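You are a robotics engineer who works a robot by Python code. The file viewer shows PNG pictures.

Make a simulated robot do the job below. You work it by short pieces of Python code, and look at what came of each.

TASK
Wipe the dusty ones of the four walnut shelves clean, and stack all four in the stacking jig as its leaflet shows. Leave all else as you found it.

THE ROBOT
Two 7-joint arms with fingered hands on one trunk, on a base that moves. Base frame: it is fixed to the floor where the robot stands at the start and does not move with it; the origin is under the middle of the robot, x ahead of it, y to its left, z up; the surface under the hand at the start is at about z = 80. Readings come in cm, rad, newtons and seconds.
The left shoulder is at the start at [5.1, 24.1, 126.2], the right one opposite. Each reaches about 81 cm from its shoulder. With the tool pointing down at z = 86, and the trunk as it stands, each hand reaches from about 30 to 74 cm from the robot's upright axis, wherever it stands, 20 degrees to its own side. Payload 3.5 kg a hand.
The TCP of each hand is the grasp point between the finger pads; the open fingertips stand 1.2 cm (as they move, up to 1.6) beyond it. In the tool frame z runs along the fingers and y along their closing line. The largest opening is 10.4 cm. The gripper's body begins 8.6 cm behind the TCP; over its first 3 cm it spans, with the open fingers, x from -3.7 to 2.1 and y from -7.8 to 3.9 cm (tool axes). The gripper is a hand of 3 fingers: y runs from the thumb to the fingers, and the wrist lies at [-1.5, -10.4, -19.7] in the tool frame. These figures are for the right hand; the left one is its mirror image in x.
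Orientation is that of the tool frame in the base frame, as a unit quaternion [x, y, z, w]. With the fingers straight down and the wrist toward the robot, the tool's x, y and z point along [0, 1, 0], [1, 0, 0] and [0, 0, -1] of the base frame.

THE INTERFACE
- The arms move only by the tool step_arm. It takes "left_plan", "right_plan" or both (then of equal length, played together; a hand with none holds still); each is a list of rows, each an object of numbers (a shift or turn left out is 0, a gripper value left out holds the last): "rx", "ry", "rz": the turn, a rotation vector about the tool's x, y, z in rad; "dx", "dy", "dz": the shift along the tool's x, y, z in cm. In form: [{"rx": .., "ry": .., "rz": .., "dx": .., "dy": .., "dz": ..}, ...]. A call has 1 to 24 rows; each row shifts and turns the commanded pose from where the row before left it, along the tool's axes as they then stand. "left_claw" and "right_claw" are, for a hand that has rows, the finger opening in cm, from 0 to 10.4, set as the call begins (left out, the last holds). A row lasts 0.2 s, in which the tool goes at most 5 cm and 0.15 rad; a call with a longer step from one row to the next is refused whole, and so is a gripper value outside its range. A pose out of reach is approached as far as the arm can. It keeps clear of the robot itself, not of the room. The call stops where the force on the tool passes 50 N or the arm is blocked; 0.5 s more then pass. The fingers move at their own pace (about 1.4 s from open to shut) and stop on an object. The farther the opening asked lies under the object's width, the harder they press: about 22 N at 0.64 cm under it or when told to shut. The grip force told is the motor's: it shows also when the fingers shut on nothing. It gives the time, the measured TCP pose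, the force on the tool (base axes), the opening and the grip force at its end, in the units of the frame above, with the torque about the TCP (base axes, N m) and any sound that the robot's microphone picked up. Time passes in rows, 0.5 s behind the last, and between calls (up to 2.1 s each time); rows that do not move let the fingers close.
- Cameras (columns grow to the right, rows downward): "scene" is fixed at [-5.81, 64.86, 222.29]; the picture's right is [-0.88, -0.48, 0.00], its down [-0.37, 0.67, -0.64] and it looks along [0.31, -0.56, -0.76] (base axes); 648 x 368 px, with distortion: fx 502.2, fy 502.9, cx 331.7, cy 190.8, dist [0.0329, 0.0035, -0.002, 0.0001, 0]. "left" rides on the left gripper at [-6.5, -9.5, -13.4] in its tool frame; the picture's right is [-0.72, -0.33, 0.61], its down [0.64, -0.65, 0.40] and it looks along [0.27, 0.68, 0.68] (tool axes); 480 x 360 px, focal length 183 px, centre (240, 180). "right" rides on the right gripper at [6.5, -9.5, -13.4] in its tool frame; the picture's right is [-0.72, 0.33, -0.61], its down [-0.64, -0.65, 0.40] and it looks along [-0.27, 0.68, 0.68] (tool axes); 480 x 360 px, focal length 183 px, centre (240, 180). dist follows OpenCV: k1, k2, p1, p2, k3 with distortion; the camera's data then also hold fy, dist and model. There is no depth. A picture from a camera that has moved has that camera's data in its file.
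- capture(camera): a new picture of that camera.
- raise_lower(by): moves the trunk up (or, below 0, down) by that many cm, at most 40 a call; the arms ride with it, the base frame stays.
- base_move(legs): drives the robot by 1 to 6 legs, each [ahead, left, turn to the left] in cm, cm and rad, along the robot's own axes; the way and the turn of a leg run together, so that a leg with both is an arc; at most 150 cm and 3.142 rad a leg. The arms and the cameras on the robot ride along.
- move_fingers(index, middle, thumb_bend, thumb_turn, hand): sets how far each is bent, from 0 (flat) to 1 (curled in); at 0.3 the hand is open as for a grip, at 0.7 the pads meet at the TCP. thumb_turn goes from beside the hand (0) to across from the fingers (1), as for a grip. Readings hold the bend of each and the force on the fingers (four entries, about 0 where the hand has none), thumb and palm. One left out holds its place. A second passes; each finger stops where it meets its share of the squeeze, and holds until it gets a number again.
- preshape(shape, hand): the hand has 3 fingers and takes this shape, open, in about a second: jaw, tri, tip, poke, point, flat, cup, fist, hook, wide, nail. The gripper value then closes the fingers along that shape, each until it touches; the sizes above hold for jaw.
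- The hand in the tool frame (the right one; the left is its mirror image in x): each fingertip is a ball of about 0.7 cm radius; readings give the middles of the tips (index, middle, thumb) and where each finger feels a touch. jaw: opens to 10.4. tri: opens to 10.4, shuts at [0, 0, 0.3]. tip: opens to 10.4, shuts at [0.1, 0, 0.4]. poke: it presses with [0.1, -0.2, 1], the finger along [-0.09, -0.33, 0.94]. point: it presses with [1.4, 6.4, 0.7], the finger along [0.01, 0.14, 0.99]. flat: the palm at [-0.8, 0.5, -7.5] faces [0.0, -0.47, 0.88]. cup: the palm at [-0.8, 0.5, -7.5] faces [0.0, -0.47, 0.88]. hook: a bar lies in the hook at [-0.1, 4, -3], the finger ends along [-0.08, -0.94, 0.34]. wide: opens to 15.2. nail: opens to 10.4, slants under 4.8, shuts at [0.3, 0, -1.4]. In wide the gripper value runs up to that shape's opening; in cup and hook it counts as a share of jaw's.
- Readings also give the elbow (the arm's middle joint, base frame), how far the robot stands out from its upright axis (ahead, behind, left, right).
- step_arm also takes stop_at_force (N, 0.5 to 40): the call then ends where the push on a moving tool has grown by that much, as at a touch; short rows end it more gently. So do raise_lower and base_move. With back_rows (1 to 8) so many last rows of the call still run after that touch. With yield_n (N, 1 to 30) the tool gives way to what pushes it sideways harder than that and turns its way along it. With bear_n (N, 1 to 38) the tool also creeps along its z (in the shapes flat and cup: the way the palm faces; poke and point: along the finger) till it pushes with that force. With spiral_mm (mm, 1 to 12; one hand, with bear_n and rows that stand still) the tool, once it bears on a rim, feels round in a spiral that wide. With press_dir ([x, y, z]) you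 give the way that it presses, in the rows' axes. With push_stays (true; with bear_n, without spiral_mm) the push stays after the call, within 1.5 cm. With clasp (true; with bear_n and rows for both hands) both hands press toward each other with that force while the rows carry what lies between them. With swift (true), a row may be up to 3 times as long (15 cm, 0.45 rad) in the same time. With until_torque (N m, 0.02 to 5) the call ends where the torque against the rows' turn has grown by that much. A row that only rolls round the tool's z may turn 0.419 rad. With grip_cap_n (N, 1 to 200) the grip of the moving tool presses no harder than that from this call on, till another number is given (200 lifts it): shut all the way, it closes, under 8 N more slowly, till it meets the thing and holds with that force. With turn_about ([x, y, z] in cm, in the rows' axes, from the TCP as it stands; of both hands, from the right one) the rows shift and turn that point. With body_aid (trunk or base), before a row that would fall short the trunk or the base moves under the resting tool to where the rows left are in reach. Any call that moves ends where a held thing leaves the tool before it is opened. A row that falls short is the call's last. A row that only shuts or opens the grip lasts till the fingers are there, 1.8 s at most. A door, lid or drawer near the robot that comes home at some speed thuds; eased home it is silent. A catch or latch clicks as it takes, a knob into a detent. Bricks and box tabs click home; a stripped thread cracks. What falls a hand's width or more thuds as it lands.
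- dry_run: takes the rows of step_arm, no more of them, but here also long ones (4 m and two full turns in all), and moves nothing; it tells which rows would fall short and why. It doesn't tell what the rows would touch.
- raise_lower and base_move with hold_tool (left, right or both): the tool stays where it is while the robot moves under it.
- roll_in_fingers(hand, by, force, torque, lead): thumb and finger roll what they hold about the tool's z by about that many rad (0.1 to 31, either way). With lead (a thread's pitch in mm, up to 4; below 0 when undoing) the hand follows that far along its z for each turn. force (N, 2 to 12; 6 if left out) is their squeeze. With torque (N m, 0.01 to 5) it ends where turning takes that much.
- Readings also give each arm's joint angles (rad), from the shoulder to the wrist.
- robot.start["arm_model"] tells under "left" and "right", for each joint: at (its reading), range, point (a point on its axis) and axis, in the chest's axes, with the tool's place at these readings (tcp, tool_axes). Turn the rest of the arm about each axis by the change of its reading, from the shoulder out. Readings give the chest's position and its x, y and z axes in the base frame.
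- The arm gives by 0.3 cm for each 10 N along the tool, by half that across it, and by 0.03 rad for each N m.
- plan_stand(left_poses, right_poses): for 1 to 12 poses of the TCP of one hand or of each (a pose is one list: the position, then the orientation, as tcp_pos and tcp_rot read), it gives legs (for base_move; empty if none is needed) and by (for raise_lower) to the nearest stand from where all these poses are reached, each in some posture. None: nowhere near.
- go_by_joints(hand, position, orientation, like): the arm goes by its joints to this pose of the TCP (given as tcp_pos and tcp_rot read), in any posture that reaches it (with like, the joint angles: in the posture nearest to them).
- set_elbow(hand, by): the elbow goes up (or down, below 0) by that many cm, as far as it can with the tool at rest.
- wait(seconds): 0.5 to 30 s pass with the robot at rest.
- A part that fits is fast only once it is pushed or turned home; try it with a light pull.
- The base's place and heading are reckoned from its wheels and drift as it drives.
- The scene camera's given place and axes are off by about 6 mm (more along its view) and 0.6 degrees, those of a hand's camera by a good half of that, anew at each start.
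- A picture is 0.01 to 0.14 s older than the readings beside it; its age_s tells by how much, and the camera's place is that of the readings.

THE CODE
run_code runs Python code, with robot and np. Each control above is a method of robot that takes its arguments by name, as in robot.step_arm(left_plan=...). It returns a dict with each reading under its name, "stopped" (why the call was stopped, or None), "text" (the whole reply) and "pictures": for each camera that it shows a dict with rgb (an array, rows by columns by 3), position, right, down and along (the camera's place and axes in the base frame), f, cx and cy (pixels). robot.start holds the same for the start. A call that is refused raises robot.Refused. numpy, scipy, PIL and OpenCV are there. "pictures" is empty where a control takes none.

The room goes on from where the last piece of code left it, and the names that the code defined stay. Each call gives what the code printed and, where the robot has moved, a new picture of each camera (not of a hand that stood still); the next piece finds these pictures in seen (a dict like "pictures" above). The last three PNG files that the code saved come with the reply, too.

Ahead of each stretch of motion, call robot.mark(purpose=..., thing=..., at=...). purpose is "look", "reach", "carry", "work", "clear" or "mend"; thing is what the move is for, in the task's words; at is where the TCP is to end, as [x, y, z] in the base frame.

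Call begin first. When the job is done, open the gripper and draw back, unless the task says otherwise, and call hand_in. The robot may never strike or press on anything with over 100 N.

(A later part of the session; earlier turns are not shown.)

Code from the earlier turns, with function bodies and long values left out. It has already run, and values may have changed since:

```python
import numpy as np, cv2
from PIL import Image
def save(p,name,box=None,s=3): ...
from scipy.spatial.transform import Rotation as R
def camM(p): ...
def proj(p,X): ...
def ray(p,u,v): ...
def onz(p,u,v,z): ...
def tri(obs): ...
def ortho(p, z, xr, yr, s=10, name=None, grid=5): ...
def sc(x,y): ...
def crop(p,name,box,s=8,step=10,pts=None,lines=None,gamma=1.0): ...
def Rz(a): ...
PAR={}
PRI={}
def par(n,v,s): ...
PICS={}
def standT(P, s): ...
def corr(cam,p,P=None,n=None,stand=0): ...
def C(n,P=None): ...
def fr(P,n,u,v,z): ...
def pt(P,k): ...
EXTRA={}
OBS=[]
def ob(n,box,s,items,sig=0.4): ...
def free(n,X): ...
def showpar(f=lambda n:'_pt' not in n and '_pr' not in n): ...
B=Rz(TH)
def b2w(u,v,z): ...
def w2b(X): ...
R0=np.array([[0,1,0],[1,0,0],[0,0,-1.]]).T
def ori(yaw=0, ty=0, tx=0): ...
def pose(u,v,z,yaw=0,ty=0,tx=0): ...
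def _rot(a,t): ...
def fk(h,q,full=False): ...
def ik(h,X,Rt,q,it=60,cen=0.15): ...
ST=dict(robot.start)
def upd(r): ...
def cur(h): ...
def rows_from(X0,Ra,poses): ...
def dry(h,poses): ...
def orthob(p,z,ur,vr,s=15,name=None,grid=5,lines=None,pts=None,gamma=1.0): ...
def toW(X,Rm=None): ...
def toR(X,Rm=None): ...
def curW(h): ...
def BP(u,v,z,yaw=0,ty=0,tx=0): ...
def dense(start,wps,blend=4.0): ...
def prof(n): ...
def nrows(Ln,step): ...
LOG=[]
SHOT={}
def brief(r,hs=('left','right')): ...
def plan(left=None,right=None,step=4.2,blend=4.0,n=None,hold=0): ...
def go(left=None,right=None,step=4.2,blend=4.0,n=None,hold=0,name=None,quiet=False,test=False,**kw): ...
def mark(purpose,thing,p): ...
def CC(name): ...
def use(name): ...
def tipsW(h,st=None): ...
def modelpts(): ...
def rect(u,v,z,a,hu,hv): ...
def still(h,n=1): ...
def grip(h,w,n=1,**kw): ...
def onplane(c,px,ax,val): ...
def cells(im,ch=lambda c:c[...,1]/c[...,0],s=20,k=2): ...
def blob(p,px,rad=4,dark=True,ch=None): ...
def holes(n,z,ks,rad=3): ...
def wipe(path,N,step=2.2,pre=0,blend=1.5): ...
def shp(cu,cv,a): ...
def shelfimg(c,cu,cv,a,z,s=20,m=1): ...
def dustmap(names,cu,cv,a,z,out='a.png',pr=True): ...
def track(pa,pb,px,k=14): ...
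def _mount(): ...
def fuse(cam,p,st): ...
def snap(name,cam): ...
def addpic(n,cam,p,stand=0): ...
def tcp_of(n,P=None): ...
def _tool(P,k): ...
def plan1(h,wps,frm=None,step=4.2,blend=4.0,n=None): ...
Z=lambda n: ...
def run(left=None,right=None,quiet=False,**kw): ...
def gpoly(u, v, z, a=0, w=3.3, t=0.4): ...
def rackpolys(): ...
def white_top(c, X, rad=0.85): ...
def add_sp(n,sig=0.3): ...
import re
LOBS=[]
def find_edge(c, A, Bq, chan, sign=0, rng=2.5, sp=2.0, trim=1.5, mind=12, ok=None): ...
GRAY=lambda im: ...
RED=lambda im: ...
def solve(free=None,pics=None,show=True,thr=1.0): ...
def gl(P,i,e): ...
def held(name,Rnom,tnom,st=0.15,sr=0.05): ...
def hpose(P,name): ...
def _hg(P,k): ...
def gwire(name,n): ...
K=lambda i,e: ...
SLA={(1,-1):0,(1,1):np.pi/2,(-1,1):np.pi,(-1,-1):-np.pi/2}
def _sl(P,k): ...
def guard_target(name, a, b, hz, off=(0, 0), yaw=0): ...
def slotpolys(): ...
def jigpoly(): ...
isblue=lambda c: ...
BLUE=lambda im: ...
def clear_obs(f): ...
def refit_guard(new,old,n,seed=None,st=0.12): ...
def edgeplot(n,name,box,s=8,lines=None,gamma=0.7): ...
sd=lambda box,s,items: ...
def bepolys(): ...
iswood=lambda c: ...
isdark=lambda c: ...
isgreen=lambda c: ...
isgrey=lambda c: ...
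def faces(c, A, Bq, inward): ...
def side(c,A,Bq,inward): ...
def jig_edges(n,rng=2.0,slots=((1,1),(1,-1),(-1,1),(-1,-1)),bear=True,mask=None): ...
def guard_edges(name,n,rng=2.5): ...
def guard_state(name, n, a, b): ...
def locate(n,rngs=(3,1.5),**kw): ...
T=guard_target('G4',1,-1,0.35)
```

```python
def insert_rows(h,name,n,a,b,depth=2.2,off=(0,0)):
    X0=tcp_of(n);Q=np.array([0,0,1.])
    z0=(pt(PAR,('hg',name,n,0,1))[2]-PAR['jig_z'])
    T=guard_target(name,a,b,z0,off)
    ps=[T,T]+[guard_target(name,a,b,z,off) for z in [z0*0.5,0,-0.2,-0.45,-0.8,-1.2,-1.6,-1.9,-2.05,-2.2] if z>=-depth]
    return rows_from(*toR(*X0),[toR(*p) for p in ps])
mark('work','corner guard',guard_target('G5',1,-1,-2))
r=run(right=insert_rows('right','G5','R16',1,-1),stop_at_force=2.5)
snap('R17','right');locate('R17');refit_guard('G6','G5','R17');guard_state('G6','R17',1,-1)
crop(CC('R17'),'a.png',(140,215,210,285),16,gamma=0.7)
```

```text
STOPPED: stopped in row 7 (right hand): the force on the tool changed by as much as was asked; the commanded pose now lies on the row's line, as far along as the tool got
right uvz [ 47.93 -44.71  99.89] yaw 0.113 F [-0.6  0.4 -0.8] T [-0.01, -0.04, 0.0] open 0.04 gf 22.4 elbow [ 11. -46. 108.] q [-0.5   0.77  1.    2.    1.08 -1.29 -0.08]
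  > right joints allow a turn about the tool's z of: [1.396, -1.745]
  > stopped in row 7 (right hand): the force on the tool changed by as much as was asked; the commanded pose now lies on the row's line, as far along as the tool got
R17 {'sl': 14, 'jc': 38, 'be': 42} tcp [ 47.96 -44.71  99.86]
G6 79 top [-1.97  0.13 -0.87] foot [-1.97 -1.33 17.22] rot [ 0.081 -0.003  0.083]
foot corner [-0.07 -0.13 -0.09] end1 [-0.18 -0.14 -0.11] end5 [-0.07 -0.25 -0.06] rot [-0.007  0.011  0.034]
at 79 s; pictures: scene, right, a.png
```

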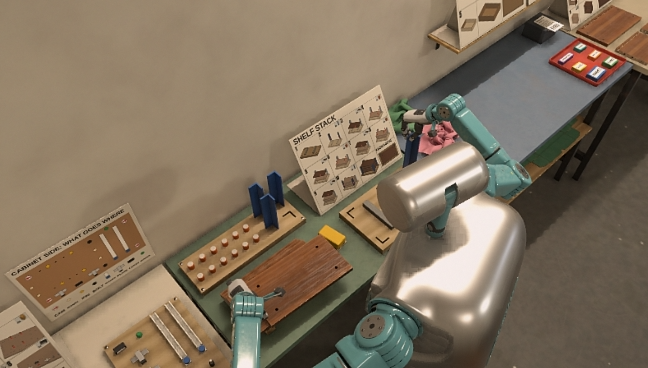

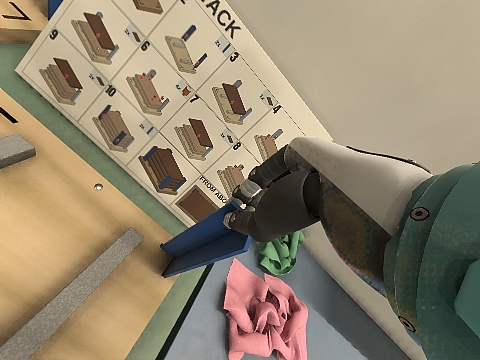

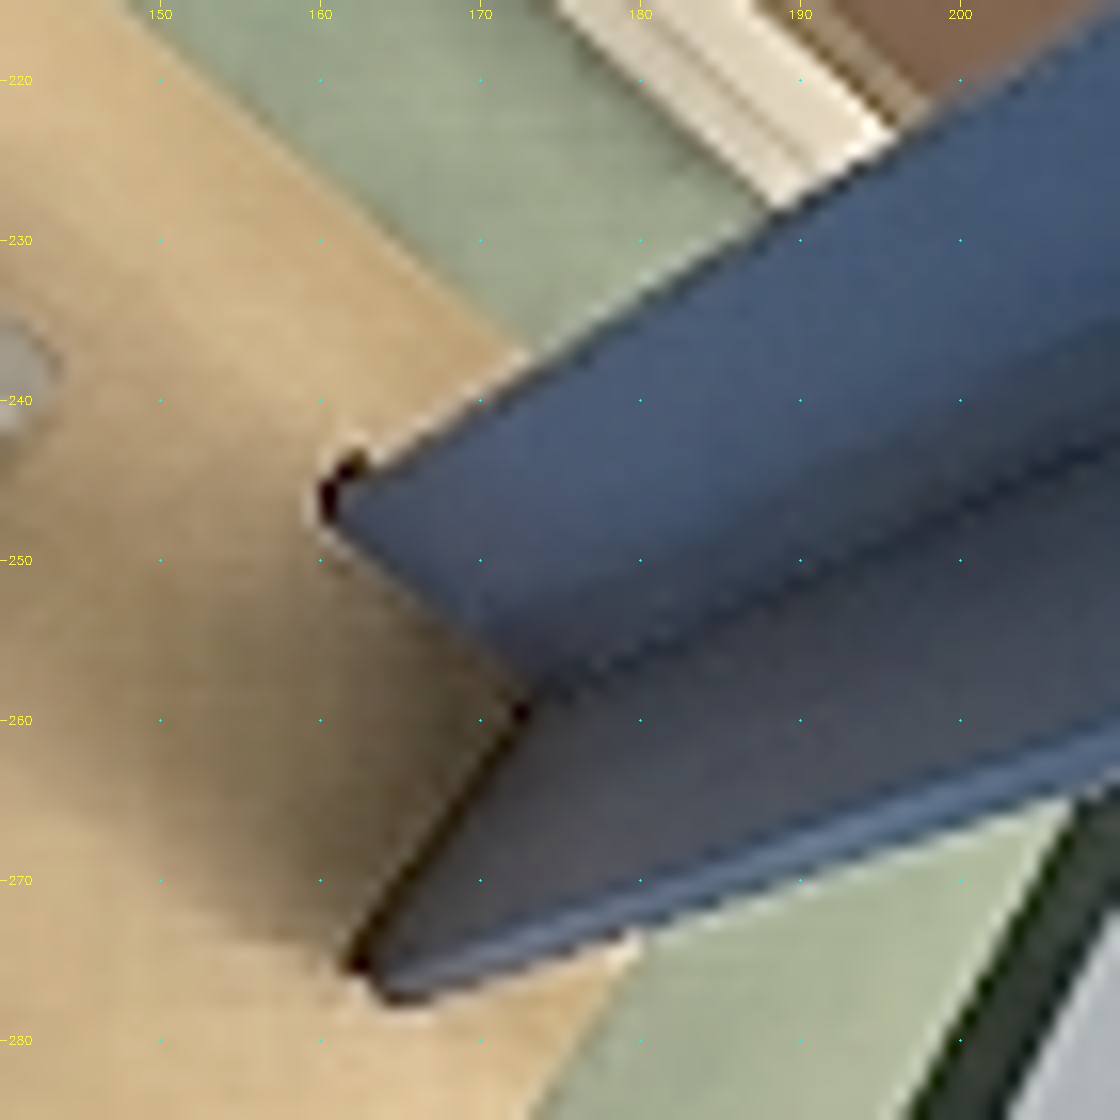

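```python
PAR['g_L']=18.08;PRI['g_L']=(18.08,0.05)
refit_guard('G6','G5','R17');guard_state('G6','R17',1,-1)
X0=tcp_of('R17');T=guard_target('G6',1,-1,0.14)
run(right=rows_from(*X0,[(X0[0]+[0,0,0.2],X0[1]),T,T]))
snap('R18','right');locate('R18');refit_guard('G7','G6','R18');guard_state('G7','R18',1,-1)
crop(CC('R18'),'a.png',(140,215,210,285),16,gamma=0.7)
```

```text
G6 80 top [-1.97  0.13 -0.87] foot [-1.95 -1.35 17.15] rot [ 0.082 -0.002  0.084]
foot corner [-0.09 -0.12 -0.03] end1 [-0.2  -0.12 -0.05] end5 [-0.09 -0.23  0.01] rot [-0.006  0.012  0.033]
right uvz [ 47.95 -44.77 100.14] yaw 0.077 F [-0.3 -0.2  0.5] T [0.0, -0.02, 0.05] open 0.06 gf 22.4 elbow [ 10. -45. 108.] q [-0.49  0.74  1.    2.02  1.05 -1.29 -0.04]
  > right joints allow a turn about the tool's z of: [1.396, -1.745]
R18 {'sl': 6, 'jc': 37, 'be': 34} tcp [ 47.93 -44.65  99.97]
G7 77 top [-2.07  0.07 -0.85] foot [-1.7  -1.55 17.16] rot [0.091 0.016 0.107]
foot corner [-0.12  0.29  0.05] end1 [-0.03  0.29  0.11] end5 [-0.12  0.38  0.06] rot [ 0.02   0.005 -0.026]
at 82 s; pictures: scene, a.png
```

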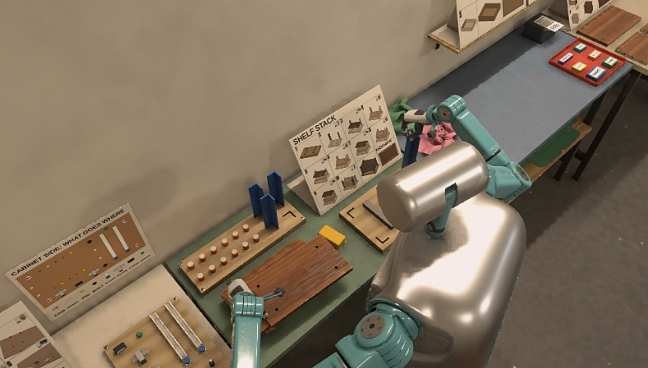

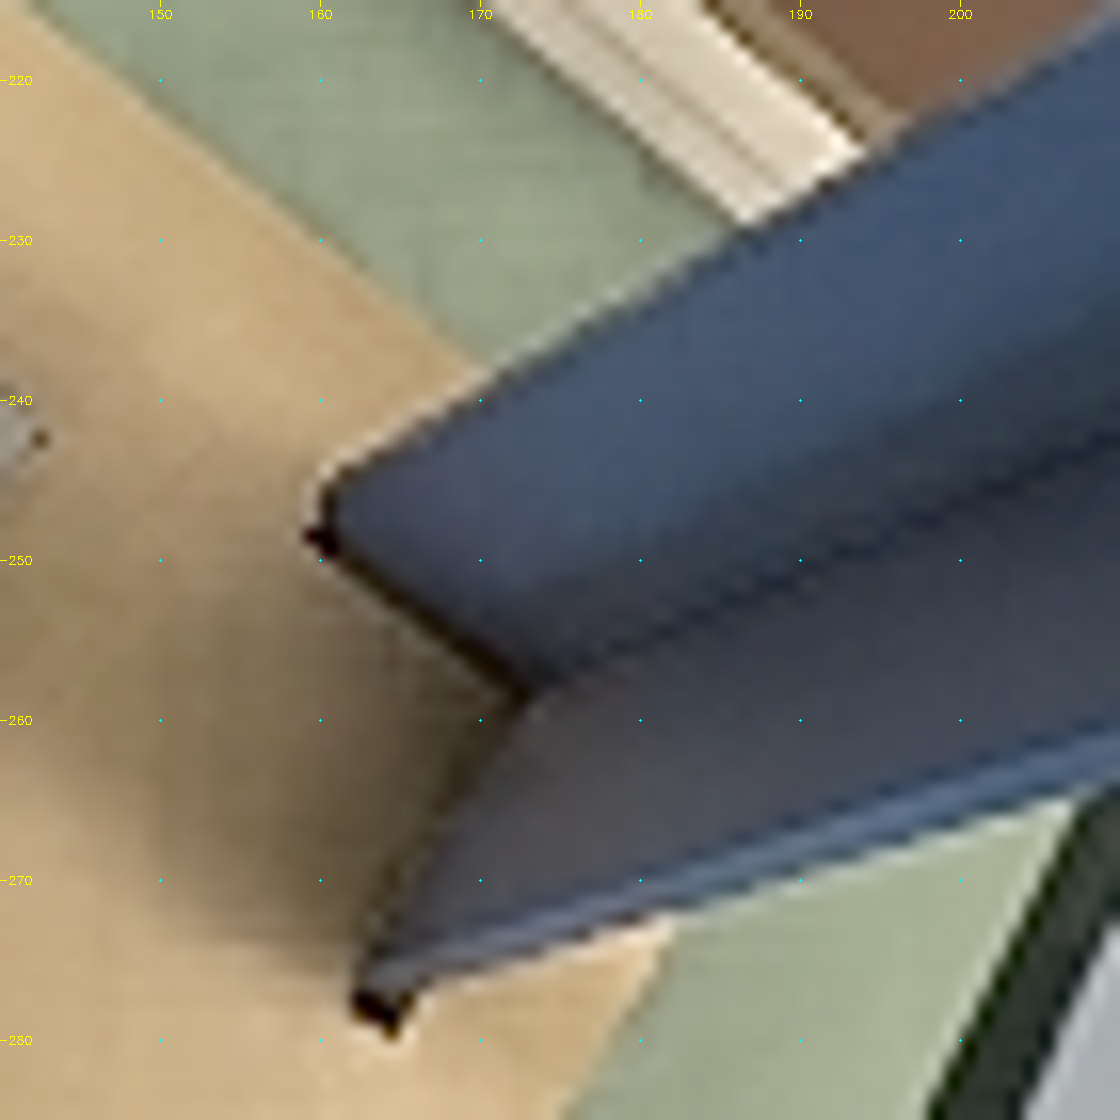

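```python
_ge=guard_edges
def guard_edges(name,n,rng=2.5):
    cnt=_ge(name,n,rng);c=CC(n);K=lambda i,e:('hg',name,n,i,e)
    have={(o[1],o[2]):len(o[3]) for o in LOBS if o[0]==n}
    for i in(2,3):
        a,b=K(i,1),K(i+1,1)
        if have.get((a,b),0)>=6: continue
        A,Bq=pt(PAR,a),pt(PAR,b);s=side(c,A,Bq,pt(PAR,K(i,0))-A)
        gi=lambda c:c[2]-c[0]>-3
        e=find_edge(c,A,Bq,lambda im:im[...,2]-0.35*im[...,0],s,rng,1.5,1.5,10,(lambda c0,c1:gi(c1)) if s>0 else (lambda c0,c1:gi(c0)))
        if len(e)>=2:
            clear_obs(lambda o:o[0]==n and len(o)==5 and o[1]==a and o[2]==b);LOBS.append((n,a,b,e,0.25));cnt+=len(e)
    return cnt
refit_guard('G5','G4','R16');guard_state('G5','R16',1,-1)
refit_guard('G6','G5','R17');guard_state('G6','R17',1,-1)
refit_guard('G7','G6','R18');guard_state('G7','R18',1,-1)
edgeplot('R18','a.png',(140,190,270,290),10,lines=slotpolys()+jigpoly()+gwire('G7','R18'))
edgeplot('R17','b.png',(140,190,270,290),10,lines=slotpolys()+jigpoly()+gwire('G6','R17'))
```

```text
G5 89 top [-1.9   0.03 -0.86] foot [-1.79 -1.26 17.17] rot [0.072 0.003 0.111]
foot corner [ 0.13 -0.12  0.45] end1 [ 0.14 -0.12  0.45] end5 [ 0.13 -0.11  0.46] rot [ 0.     0.004 -0.003]
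G6 92 top [-1.98  0.11 -0.87] foot [-1.94 -1.36 17.15] rot [ 0.082 -0.001  0.087]
foot corner [-0.1  -0.11 -0.03] end1 [-0.2  -0.11 -0.04] end5 [-0.1  -0.21  0.01] rot [-0.005  0.012  0.03 ]
G7 91 top [-2.06  0.21 -0.86] foot [-1.8  -1.23 17.16] rot [0.08  0.013 0.049]
foot corner [0.21 0.22 0.07] end1 [0.11 0.22 0.12] end5 [0.22 0.12 0.05] rot [ 0.014 -0.007  0.032]
at 82 s; pictures: a.png, b.png
```

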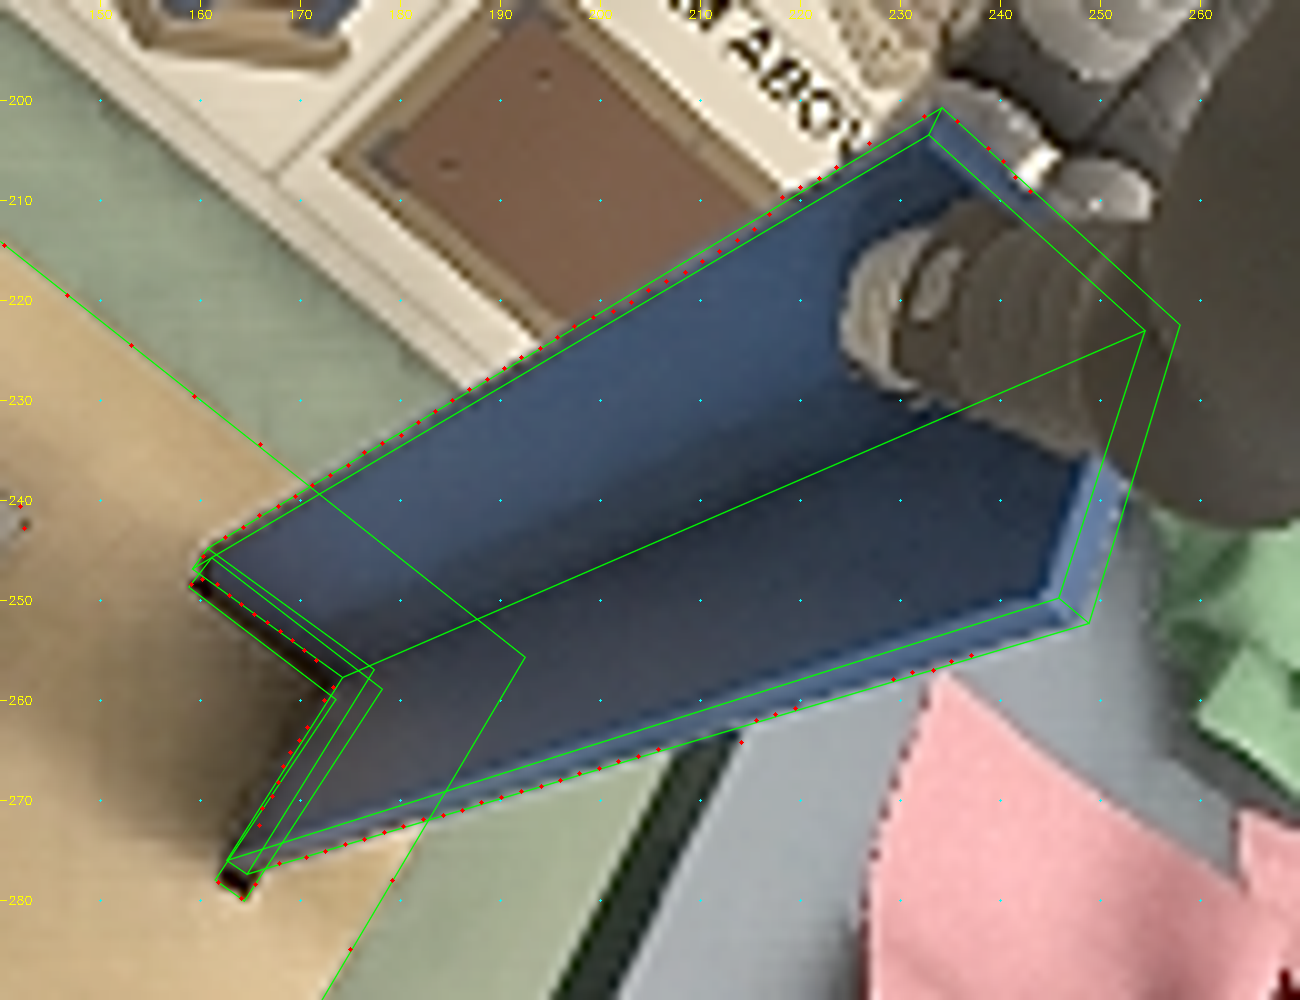

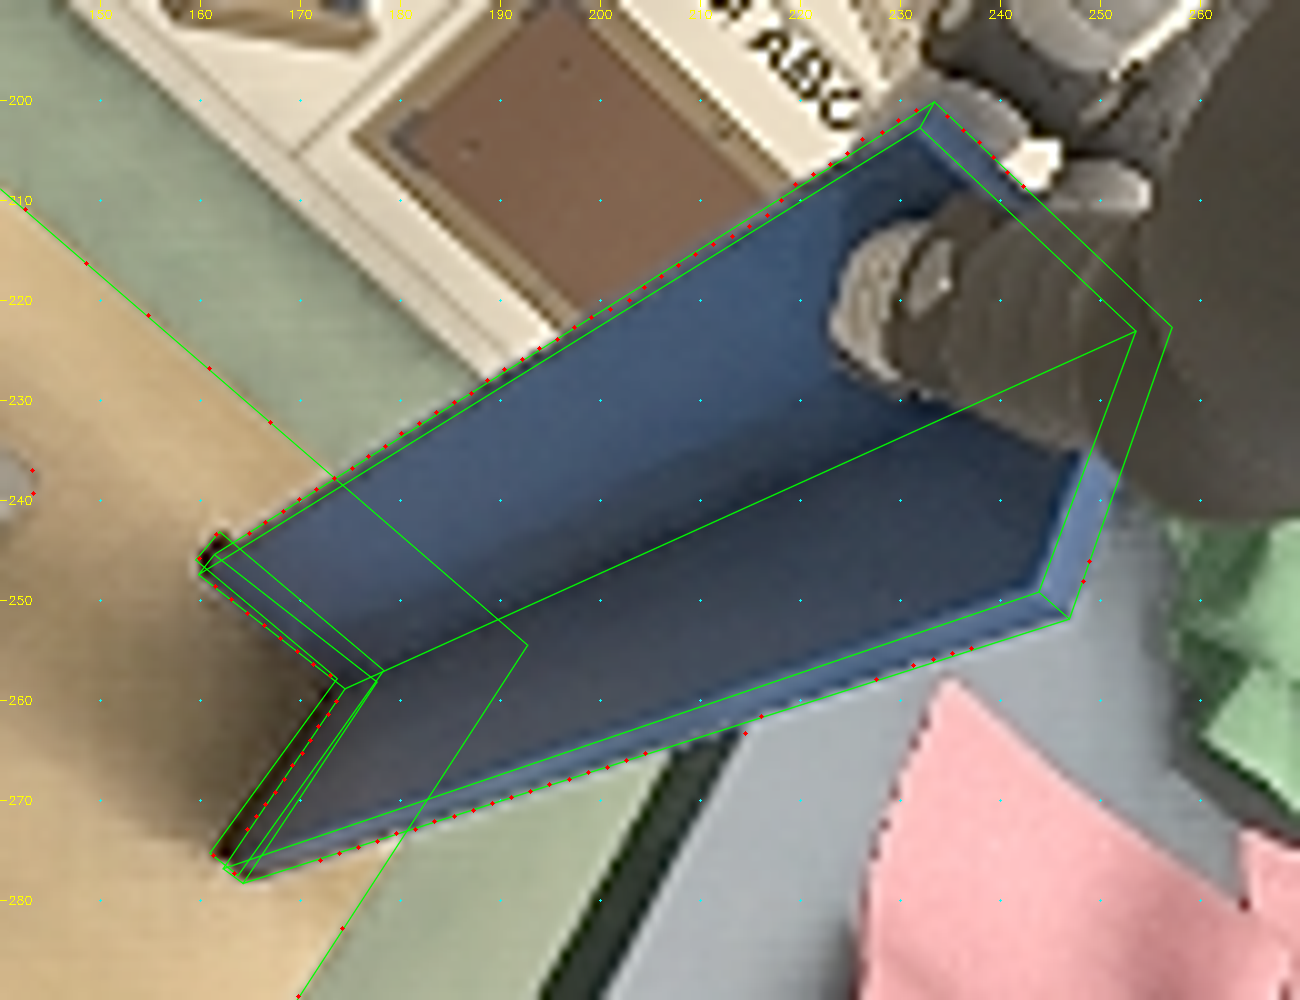

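```python
_ge2=guard_edges
def guard_edges(name,n,rng=2.5):
    cnt=_ge2(name,n,rng);c=CC(n);K=lambda i,e:('hg',name,n,i,e)
    have={(o[1],o[2]) for o in LOBS if o[0]==n}
    for i in(2,3,4):
        a,b=K(i,0),K(i+1,0)
        if (a,b) in have: continue
        A,Bq=pt(PAR,a),pt(PAR,b);s=side(c,A,Bq,A-pt(PAR,K(i,1)))
        e=find_edge(c,A,Bq,lambda im:im[...,2],s,rng,1.5,0.8 if i==4 else 1.5,9,lambda c0,c1:c0[2]-c0[0]>8 and c1[2]-c1[0]>8)
        if len(e)>=2: LOBS.append((n,a,b,e,0.2));cnt+=len(e)
    return cnt
snap('R19','right');locate('R19')
for nw,od,n in[('G4','G3','R15'),('G5','G4','R16'),('G6','G5','R17'),('G7','G6','R18'),('G8','G7','R19')]:
    refit_guard(nw,od,n);guard_state(nw,n,1,-1)
edgeplot('R19','a.png',(140,190,270,290),10,lines=slotpolys()+jigpoly()+gwire('G8','R19'))
```

```text
R19 {'sl': 6, 'jc': 36, 'be': 31} tcp [ 47.93 -44.65  99.97]
G4 112 top [-1.83  0.06 -0.86] foot [-1.9  -1.16 17.18] rot [ 0.067 -0.007  0.091]
foot corner [-1.23 -0.02  0.52] end1 [-0.97 -0.03  0.51] end5 [-1.21  0.24  0.68] rot [-0.004  0.047 -0.079]
G5 102 top [-1.86  0.04 -0.84] foot [-1.78 -1.23 17.2 ] rot [0.07  0.001 0.1  ]
foot corner [ 0.16 -0.11  0.43] end1 [ 0.13 -0.11  0.42] end5 [ 0.16 -0.14  0.43] rot [-0.002  0.002  0.008]
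G6 106 top [-1.94  0.15 -0.82] foot [-1.94 -1.32 17.2 ] rot [ 0.082 -0.003  0.072]
foot corner [-0.06 -0.11 -0.08] end1 [-0.21 -0.11 -0.1 ] end5 [-0.06 -0.26 -0.04] rot [-0.007  0.012  0.045]
G7 104 top [-2.03  0.12 -0.81] foot [-1.86 -1.25 17.21] rot [0.077 0.007 0.077]
foot corner [0.2  0.16 0.02] end1 [0.19 0.16 0.05] end5 [ 0.2   0.15 -0.02] rot [ 0.01  -0.01   0.004]
G8 107 top [-2.04  0.13 -0.81] foot [-1.86 -1.29 17.22] rot [0.079 0.007 0.078]
foot corner [0.16 0.16 0.  ] end1 [0.15 0.15 0.04] end5 [ 0.16  0.14 -0.02] rot [ 0.01  -0.008  0.003]
at 84 s; pictures: a.png
```

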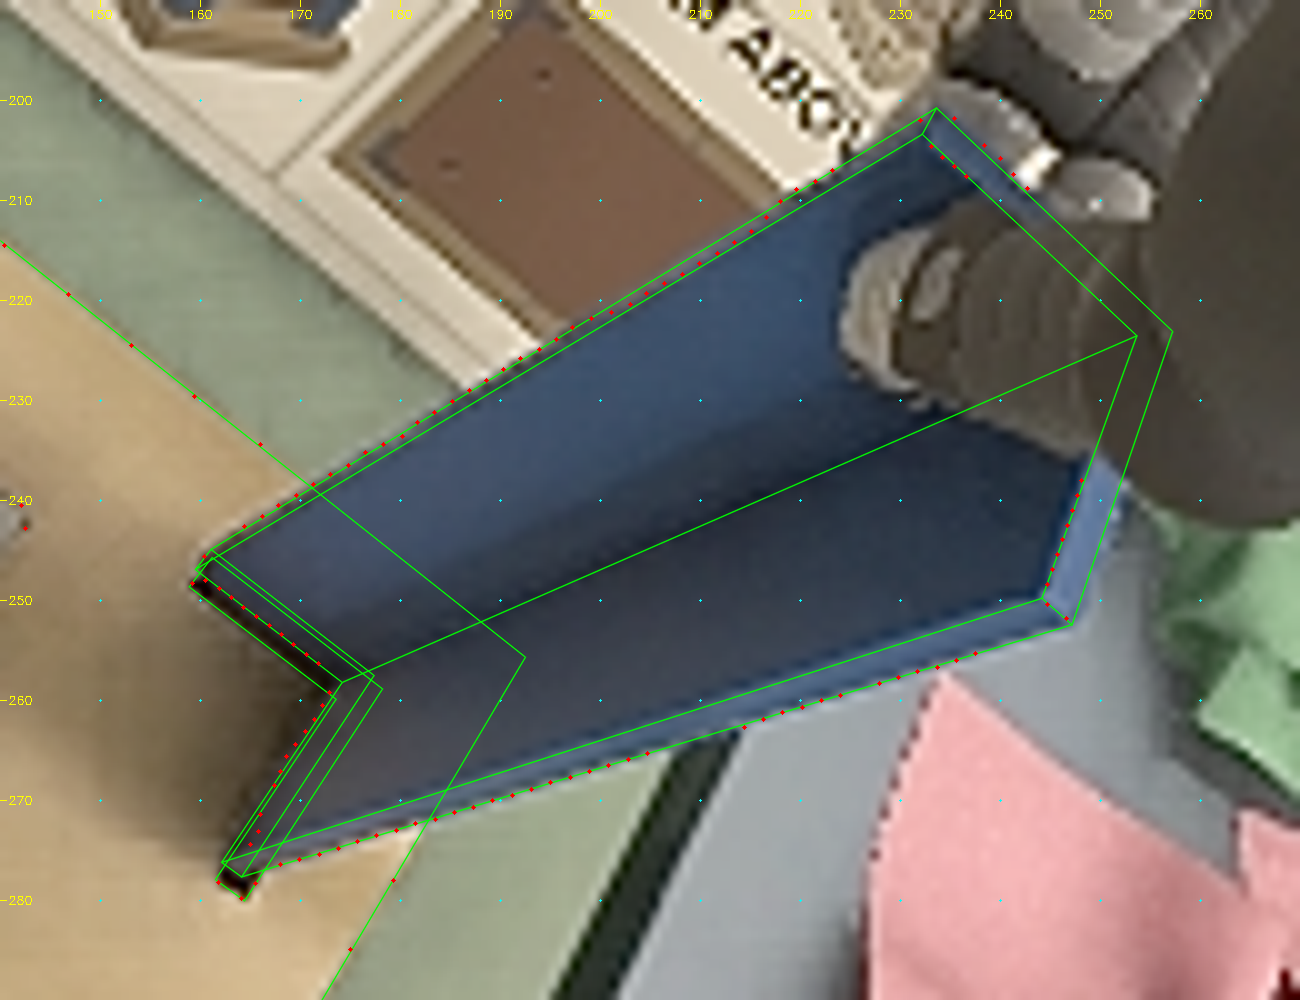

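```python
def shift_rows(h,ds,frm=None):
    Rm=(frm or curW(h))[1]
    return [dict(zip(('dx','dy','dz'),map(float,Rm.T@(B@np.array(d,float))))) for d in ds]
r=run(right=shift_rows('right',[(-0.15,-0.15,0),(0,0,0),(0,0,-0.1),(0,0,-0.15),(0,0,-0.25),(0,0,-0.4),(0,0,-0.5),(0,0,-0.4),(0,0,-0.2),(0,0,-0.2)]),stop_at_force=2.5)
snap('R20','right');locate('R20');refit_guard('G9','G8','R20');guard_state('G9','R20',1,-1)
crop(CC('R20'),'a.png',(140,215,210,285),16,gamma=0.7)
```

```text
STOPPED: stopped in row 6 (right hand): the force on the tool changed by as much as was asked; the commanded pose now lies on the row's line, as far along as the tool got
right uvz [ 47.73 -44.99  99.86] yaw 0.079 F [ 0.3 -0.3  1. ] T [0.0, 0.02, 0.0] open 0.04 gf 22.2 elbow [ 10. -45. 108.] q [-0.5   0.74  1.01  2.02  1.05 -1.28 -0.05]
  > right joints allow a turn about the tool's z of: [1.396, -1.92]
  > stopped in row 6 (right hand): the force on the tool changed by as much as was asked; the commanded pose now lies on the row's line, as far along as the tool got
R20 {'sl': 4, 'jc': 38, 'be': 35} tcp [ 47.73 -44.79  99.84]
G9 102 top [-2.1   0.05 -0.81] foot [-2.53 -1.32 17.22] rot [ 0.074 -0.028  0.109]
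foot corner [-0.03 -0.65 -0.13] end1 [ 0.07 -0.65 -0.2 ] end5 [-0.02 -0.56 -0.17] rot [-0.022 -0.012 -0.028]
at 89 s; pictures: scene, a.png
```

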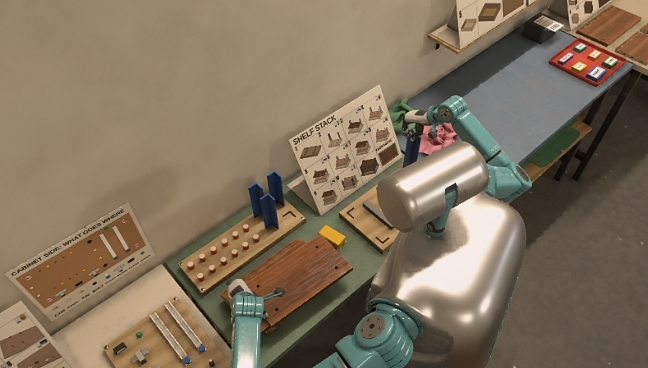

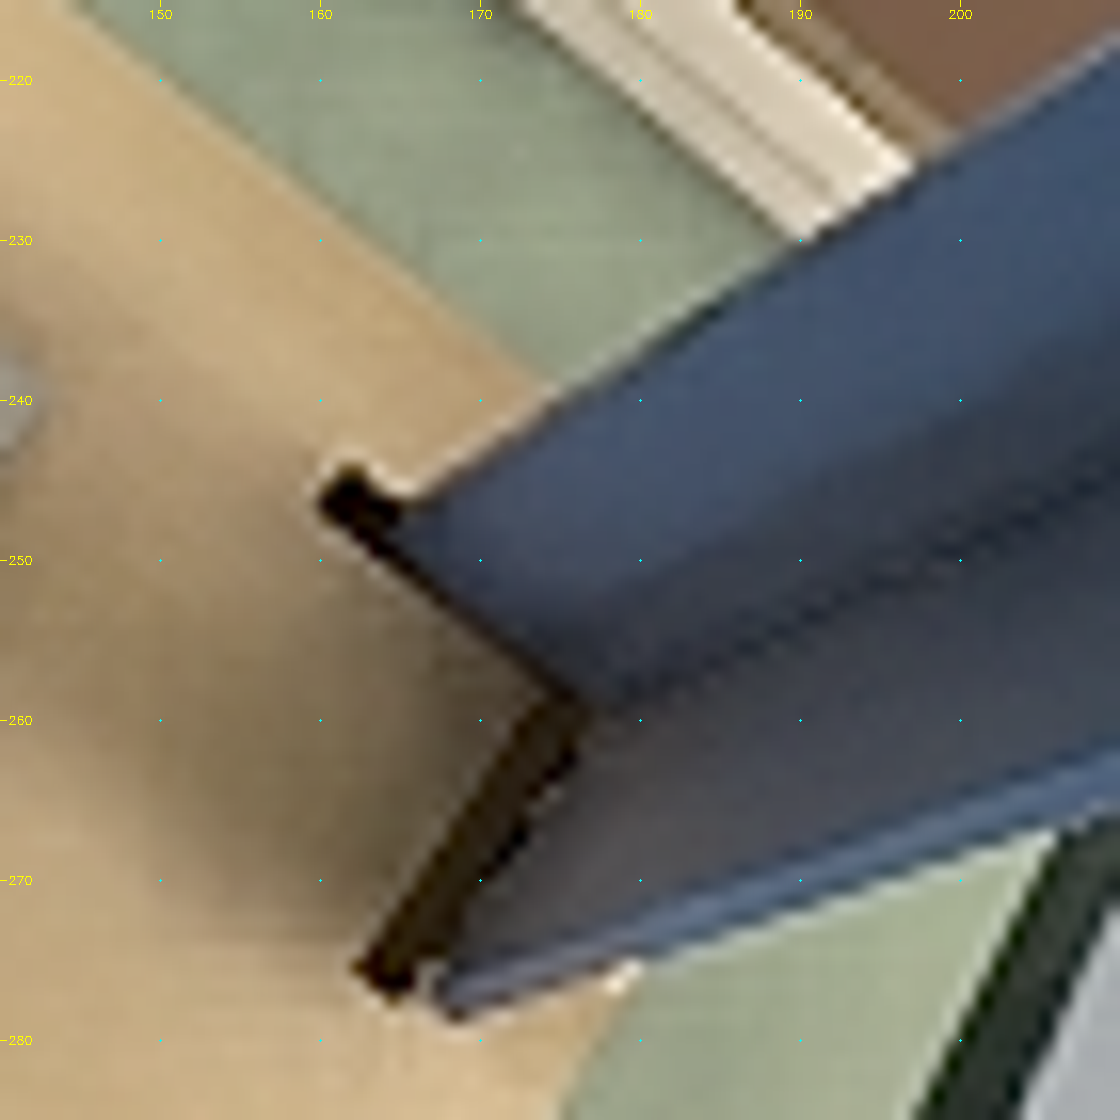

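```python
for k_,v in(('g_L',18.0),('g_t',0.4),('g_w',3.3)): PAR[k_]=v;PRI[k_]=(v,0.01)
refit_guard('G9','G8','R20');guard_state('G9','R20',1,-1)
mark('mend','corner guard',guard_target('G9',1,-1,-2))
X0=tcp_of('R20');T=guard_target('G9',1,-1,0.2)
run(right=rows_from(*X0,[(X0[0]+[0,0,0.3],X0[1])])+plan1('right',[T],frm=(X0[0]+[0,0,0.3],X0[1]),n=3)+Z(2))
GN=[9,20]
def look_guard(a,b,h='right',pic=True):
    GN[0]+=1;GN[1]+=1;n=h[0].upper()+str(GN[1]);gname=f'G{GN[0]}'
    snap(n,h);locate(n);refit_guard(gname,f'G{GN[0]-1}',n);guard_state(gname,n,a,b);print(ST[h+'_bend'],ST[h+'_finger forces'])
    if pic:
        q=proj(CC(n),pt(PAR,('hg',gname,n,3,1)))[0].astype(int);box=(q[0]-35,q[1]-30,q[0]+35,q[1]+35)
        crop(CC(n),'a.png',box,14,gamma=0.7)
    return gname,n
gn,n=look_guard(1,-1)
```

```text
G9 103 top [-2.13  0.08 -0.8 ] foot [-2.55 -1.3  17.14] rot [ 0.076 -0.027  0.107]
foot corner [-0.03 -0.65 -0.06] end1 [ 0.06 -0.65 -0.13] end5 [-0.03 -0.56 -0.09] rot [-0.022 -0.011 -0.026]
right uvz [ 48.   -44.65 100.03] yaw 0.096 F [ 0.6 -0.5 -0.1] T [0.02, -0.03, 0.0] open 0.05 gf 21.7 elbow [ 10. -46. 108.] q [-0.49  0.76  1.01  2.    1.09 -1.3  -0.07]
  > right joints allow a turn about the tool's z of: [1.396, -1.745]
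R21 {'sl': 12, 'jc': 37, 'be': 40} tcp [ 47.91 -44.62 100.05]
G10 113 top [-1.89  0.14 -0.78] foot [-2.08 -1.29 17.16] rot [ 0.08  -0.012  0.044]
foot corner [0.01 0.32 0.11] end1 [-0.18  0.31  0.14] end5 [0.02 0.12 0.11] rot [0.009 0.001 0.058]
[0.71, 0.71, 0.68, 1.0] [12.4, 7.8, 0.1, 0.0, 20.0, 0.0]
at 91 s; pictures: scene, a.png
```

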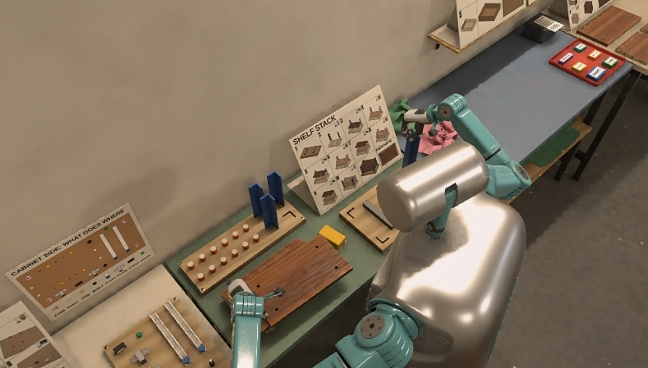

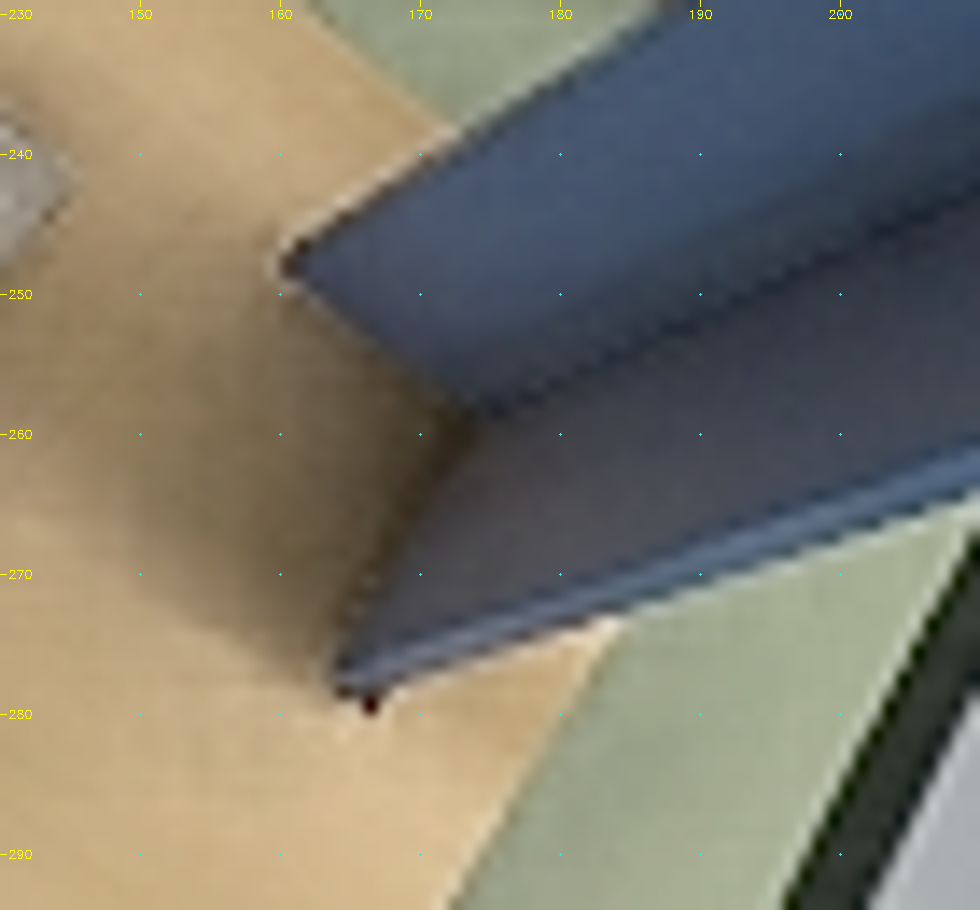

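```python
for i in range(2):
    robot.wait(seconds=0.7);gn,n=look_guard(1,-1,pic=False)
for i in range(2):
    run(right=Z(2),quiet=True);gn,n=look_guard(1,-1,pic=False)
```

```text
R22 {'sl': 14, 'jc': 37, 'be': 40} tcp [ 47.89 -44.62 100.06]
G11 106 top [-2.19  0.03 -0.79] foot [-2.79 -0.91 17.18] rot [ 0.051 -0.036  0.11 ]
foot corner [ 0.44 -0.36  0.12] end1 [ 0.47 -0.36  0.08] end5 [ 0.44 -0.32  0.02] rot [-0.011 -0.028 -0.01 ]
[0.71, 0.71, 0.68, 1.0] [12.4, 7.8, 0.1, 0.0, 20.0, 0.0]
R23 {'sl': 16, 'jc': 39, 'be': 41} tcp [ 47.89 -44.62 100.05]
G12 111 top [-2.19  0.02 -0.79] foot [-2.53 -0.88 17.18] rot [ 0.049 -0.022  0.105]
foot corner [ 0.44 -0.09  0.11] end1 [ 0.46 -0.09  0.12] end5 [ 0.45 -0.08  0.01] rot [ 0.004 -0.029 -0.004]
[0.71, 0.71, 0.68, 1.0] [12.4, 7.8, 0.1, 0.0, 20.0, 0.0]
R24 {'sl': 12, 'jc': 37, 'be': 40} tcp [ 47.91 -44.61 100.05]
G13 109 top [-1.93  0.27 -0.78] foot [-1.94 -1.33 17.15] rot [ 0.089 -0.001  0.002]
foot corner [-0.04  0.46  0.12] end1 [-0.37  0.44  0.18] end5 [-0.03  0.13  0.15] rot [0.018 0.011 0.1  ]
[0.7, 0.7, 0.69, 1.0] [9.5, 9.7, 0.0, 0.0, 19.3, 0.0]
R25 {'sl': 14, 'jc': 37, 'be': 40} tcp [ 47.91 -44.62 100.04]
G14 105 top [-1.87  0.27 -0.78] foot [-1.89 -1.27 17.15] rot [ 0.086 -0.001 -0.   ]
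foot corner [0.   0.52 0.11] end1 [-0.34  0.5   0.17] end5 [0.02 0.18 0.13] rot [0.018 0.008 0.103]
[0.7, 0.7, 0.69, 1.0] [10.7, 9.2, 0.0, 0.1, 19.9, 0.0]
at 100 s; pictures: scene
```

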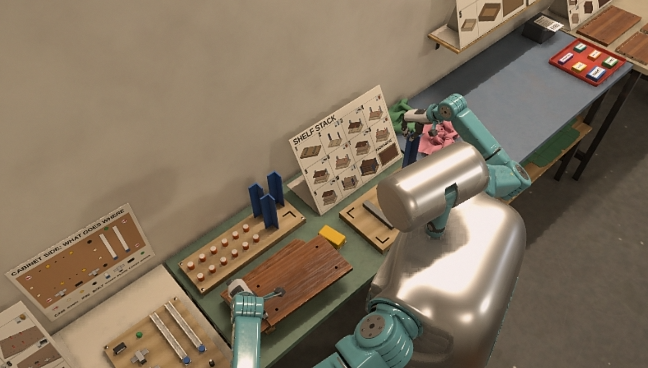

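```python
r=upd(robot.move_fingers(index=0.7,middle=0.7,thumb_bend=0.7,hand='right'));brief(r,['right']);print(ST['right_fingertips'])
gn,n=look_guard(1,-1,pic=False)
for i in range(2):
    upd(robot.wait(seconds=0.8));gn,n=look_guard(1,-1)
```

```text
right uvz [ 48.   -44.64 100.06] yaw 0.094 F [0.1 0.6 0.6] T [-0.02, 0.0, -0.02] open 0.57 gf 2.8 elbow [ 10. -46. 108.] q [-0.49  0.76  1.01  2.    1.09 -1.3  -0.07]
[[0.57, 0.93, 0.54], [-0.81, 0.54, 0.42], [-0.14, -1.0, 0.31]]
R26 {'sl': 17, 'jc': 39, 'be': 41} tcp [ 47.9  -44.62 100.1 ]
G15 95 top [-2.15  0.3  -0.56] foot [-2.19 -0.67 17.41] rot [ 0.054 -0.003  0.031]
foot corner [ 0.65  0.28 -0.05] end1 [0.42 0.27 0.01] end5 [ 0.66  0.04 -0.13] rot [ 0.019 -0.024  0.07 ]
[0.67, 0.7, 0.69, 1.0] [0.4, 2.8, 0.0, 0.0, 2.7, 0.0]
R27 {'sl': 14, 'jc': 38, 'be': 41} tcp [ 47.9  -44.62 100.07]
G16 98 top [-2.2   0.38 -0.49] foot [-2.4  -0.95 17.46] rot [ 0.074 -0.013  0.04 ]
foot corner [ 0.39  0.04 -0.16] end1 [ 0.19  0.03 -0.13] end5 [ 0.4  -0.17 -0.17] rot [ 0.009 -0.004  0.062]
[0.67, 0.7, 0.7, 1.0] [1.1, 5.0, 0.0, 0.0, 6.1, 0.1]
R28 {'sl': 14, 'jc': 37, 'be': 39} tcp [ 47.9  -44.62 100.06]
G17 93 top [-2.21  0.45 -0.44] foot [-2.45 -0.9  17.51] rot [ 0.074 -0.014  0.028]
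foot corner [ 0.46 -0.   -0.2 ] end1 [ 0.21 -0.01 -0.18] end5 [ 0.46 -0.25 -0.21] rot [ 0.006 -0.004  0.074]
[0.67, 0.7, 0.7, 1.0] [1.2, 5.0, 0.0, 0.0, 6.0, 0.0]
at 109 s; pictures: scene, right, a.png
```

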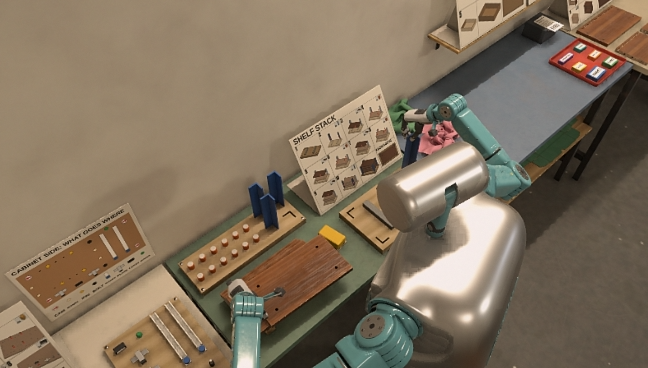

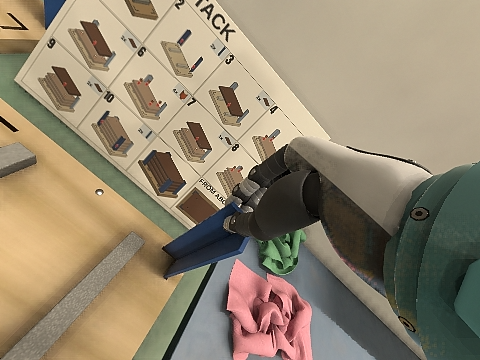

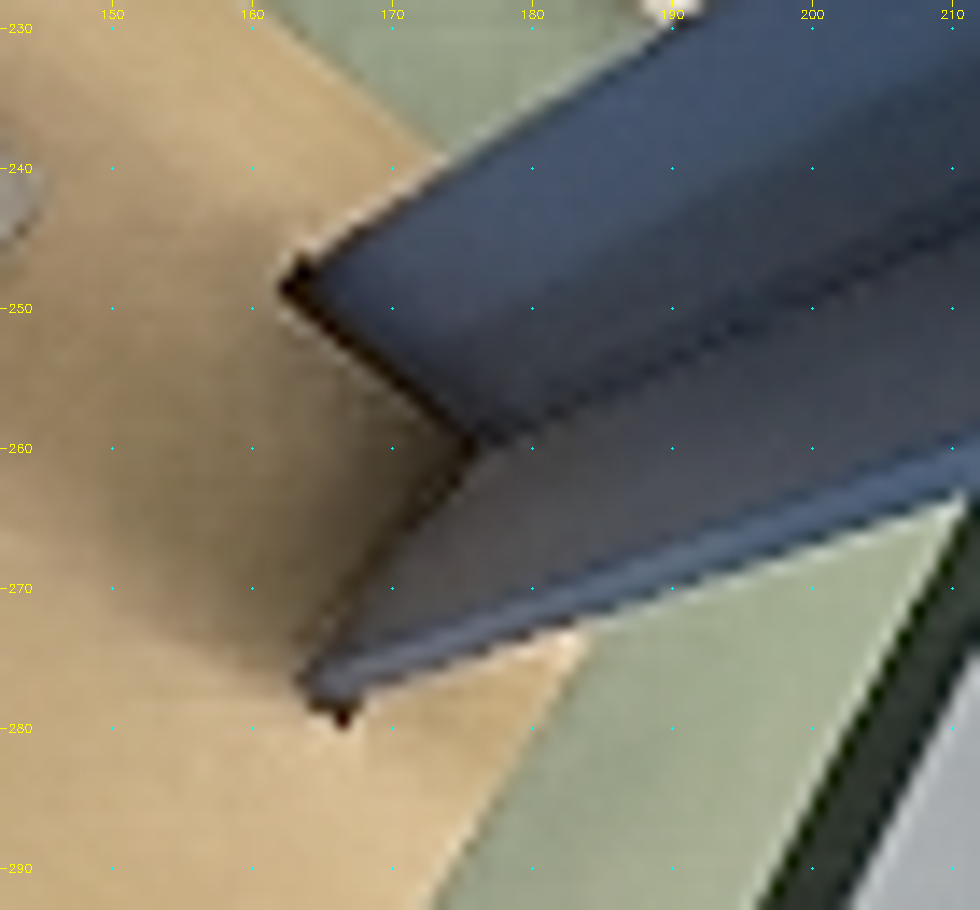

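```python
print(LOG[-1]['text'][:0]);r=upd(robot.wait(seconds=0.5));print(r['text'])
gn,n=look_guard(1,-1,pic=False)
edgeplot(n,'a.png',(140,160,290,290),9,lines=slotpolys()+gwire(gn,n))
crop(CC(n),'b.png',(205,160,290,265),12,gamma=0.7,pts=tipsW('right'))
```

```text
clock: 111.5
left_tcp_pos: [45.19, 18.31, 95.79]
left_tcp_rot: [0.805, 0.58, -0.098, 0.074]
left_ft_force: [-0.2, 0.2, 0.4]
left_mean force: [-0.11, 0.36, 0.3]
left_wrist_torque: [-0.03, -0.03, 0.0]
left_opening: 9.78
left_finger_force: 0.2
left_shape: jaw
left_bend: [0.3, 0.3, 0.34, 0.97]
left_finger forces: [0.1, 0.1, 0.0, 0.1, 0.0, 0.1]
left_fingertips: [[-0.61, 5.99, 0.29], [1.07, 5.88, 0.43], [-0.09, -5.85, 0.08]]
left_joint angles: [1.079, 1.07, -1.293, 2.082, 0.927, -0.859, 0.866]
left_elbow: [19.64, 49.18, 117.55]
right_tcp_pos: [31.29, -57.6, 100.05]
right_tcp_rot: [0.782, 0.622, 0.031, 0.026]
right_ft_force: [0.4, 0.8, 0.0]
right_mean force: [0.09, 0.0, -0.19]
right_wrist_torque: [-0.03, 0.0, 0.01]
right_opening: 0.58
right_finger_force: 5.8
right_shape: fingers
right_bend: [0.67, 0.7, 0.7, 1.0]
right_finger forces: [1.1, 5.1, 0.0, 0.0, 6.0, 0.0]
right_fingertips: [[0.84, 0.85, 0.5], [-0.95, 0.36, 0.48], [-0.16, -1.03, 0.34]]
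right_touch: [[0.93, 0.35, 0.43], [-0.82, -0.11, 0.44], [-0.33, -0.48, 0.44]]
right_joint angles: [-0.49, 0.756, 1.009, 1.997, 1.091, -1.295, -0.072]
right_elbow: [-4.61, -46.57, 108.38]
trunk travel left (down, up): [-35.7, 39.7]
robot x, y, heading: [0.15, 0.05, -0.001]
stands out: [53.3, 24.0, 56.0, 61.9]
chest position: [3.12, -0.06, 126.39]
chest axes: [[0.9963, 0.0, -0.0864], [0.0, 1.0, 0.0], [0.0864, 0.0, 0.9963]]
R29 {'sl': 14, 'jc': 37, 'be': 32} tcp [ 47.9  -44.62 100.07]
G18 97 top [-2.23  0.51 -0.39] foot [-2.44 -0.89 17.56] rot [ 0.078 -0.013  0.022]
foot corner [ 0.46  0.01 -0.25] end1 [ 0.2  -0.01 -0.23] end5 [ 0.47 -0.26 -0.25] rot [ 0.007 -0.001  0.08 ]
[0.67, 0.7, 0.7, 1.0] [1.1, 5.1, 0.0, 0.0, 6.0, 0.0]
at 112 s; pictures: scene, a.png, b.png
```

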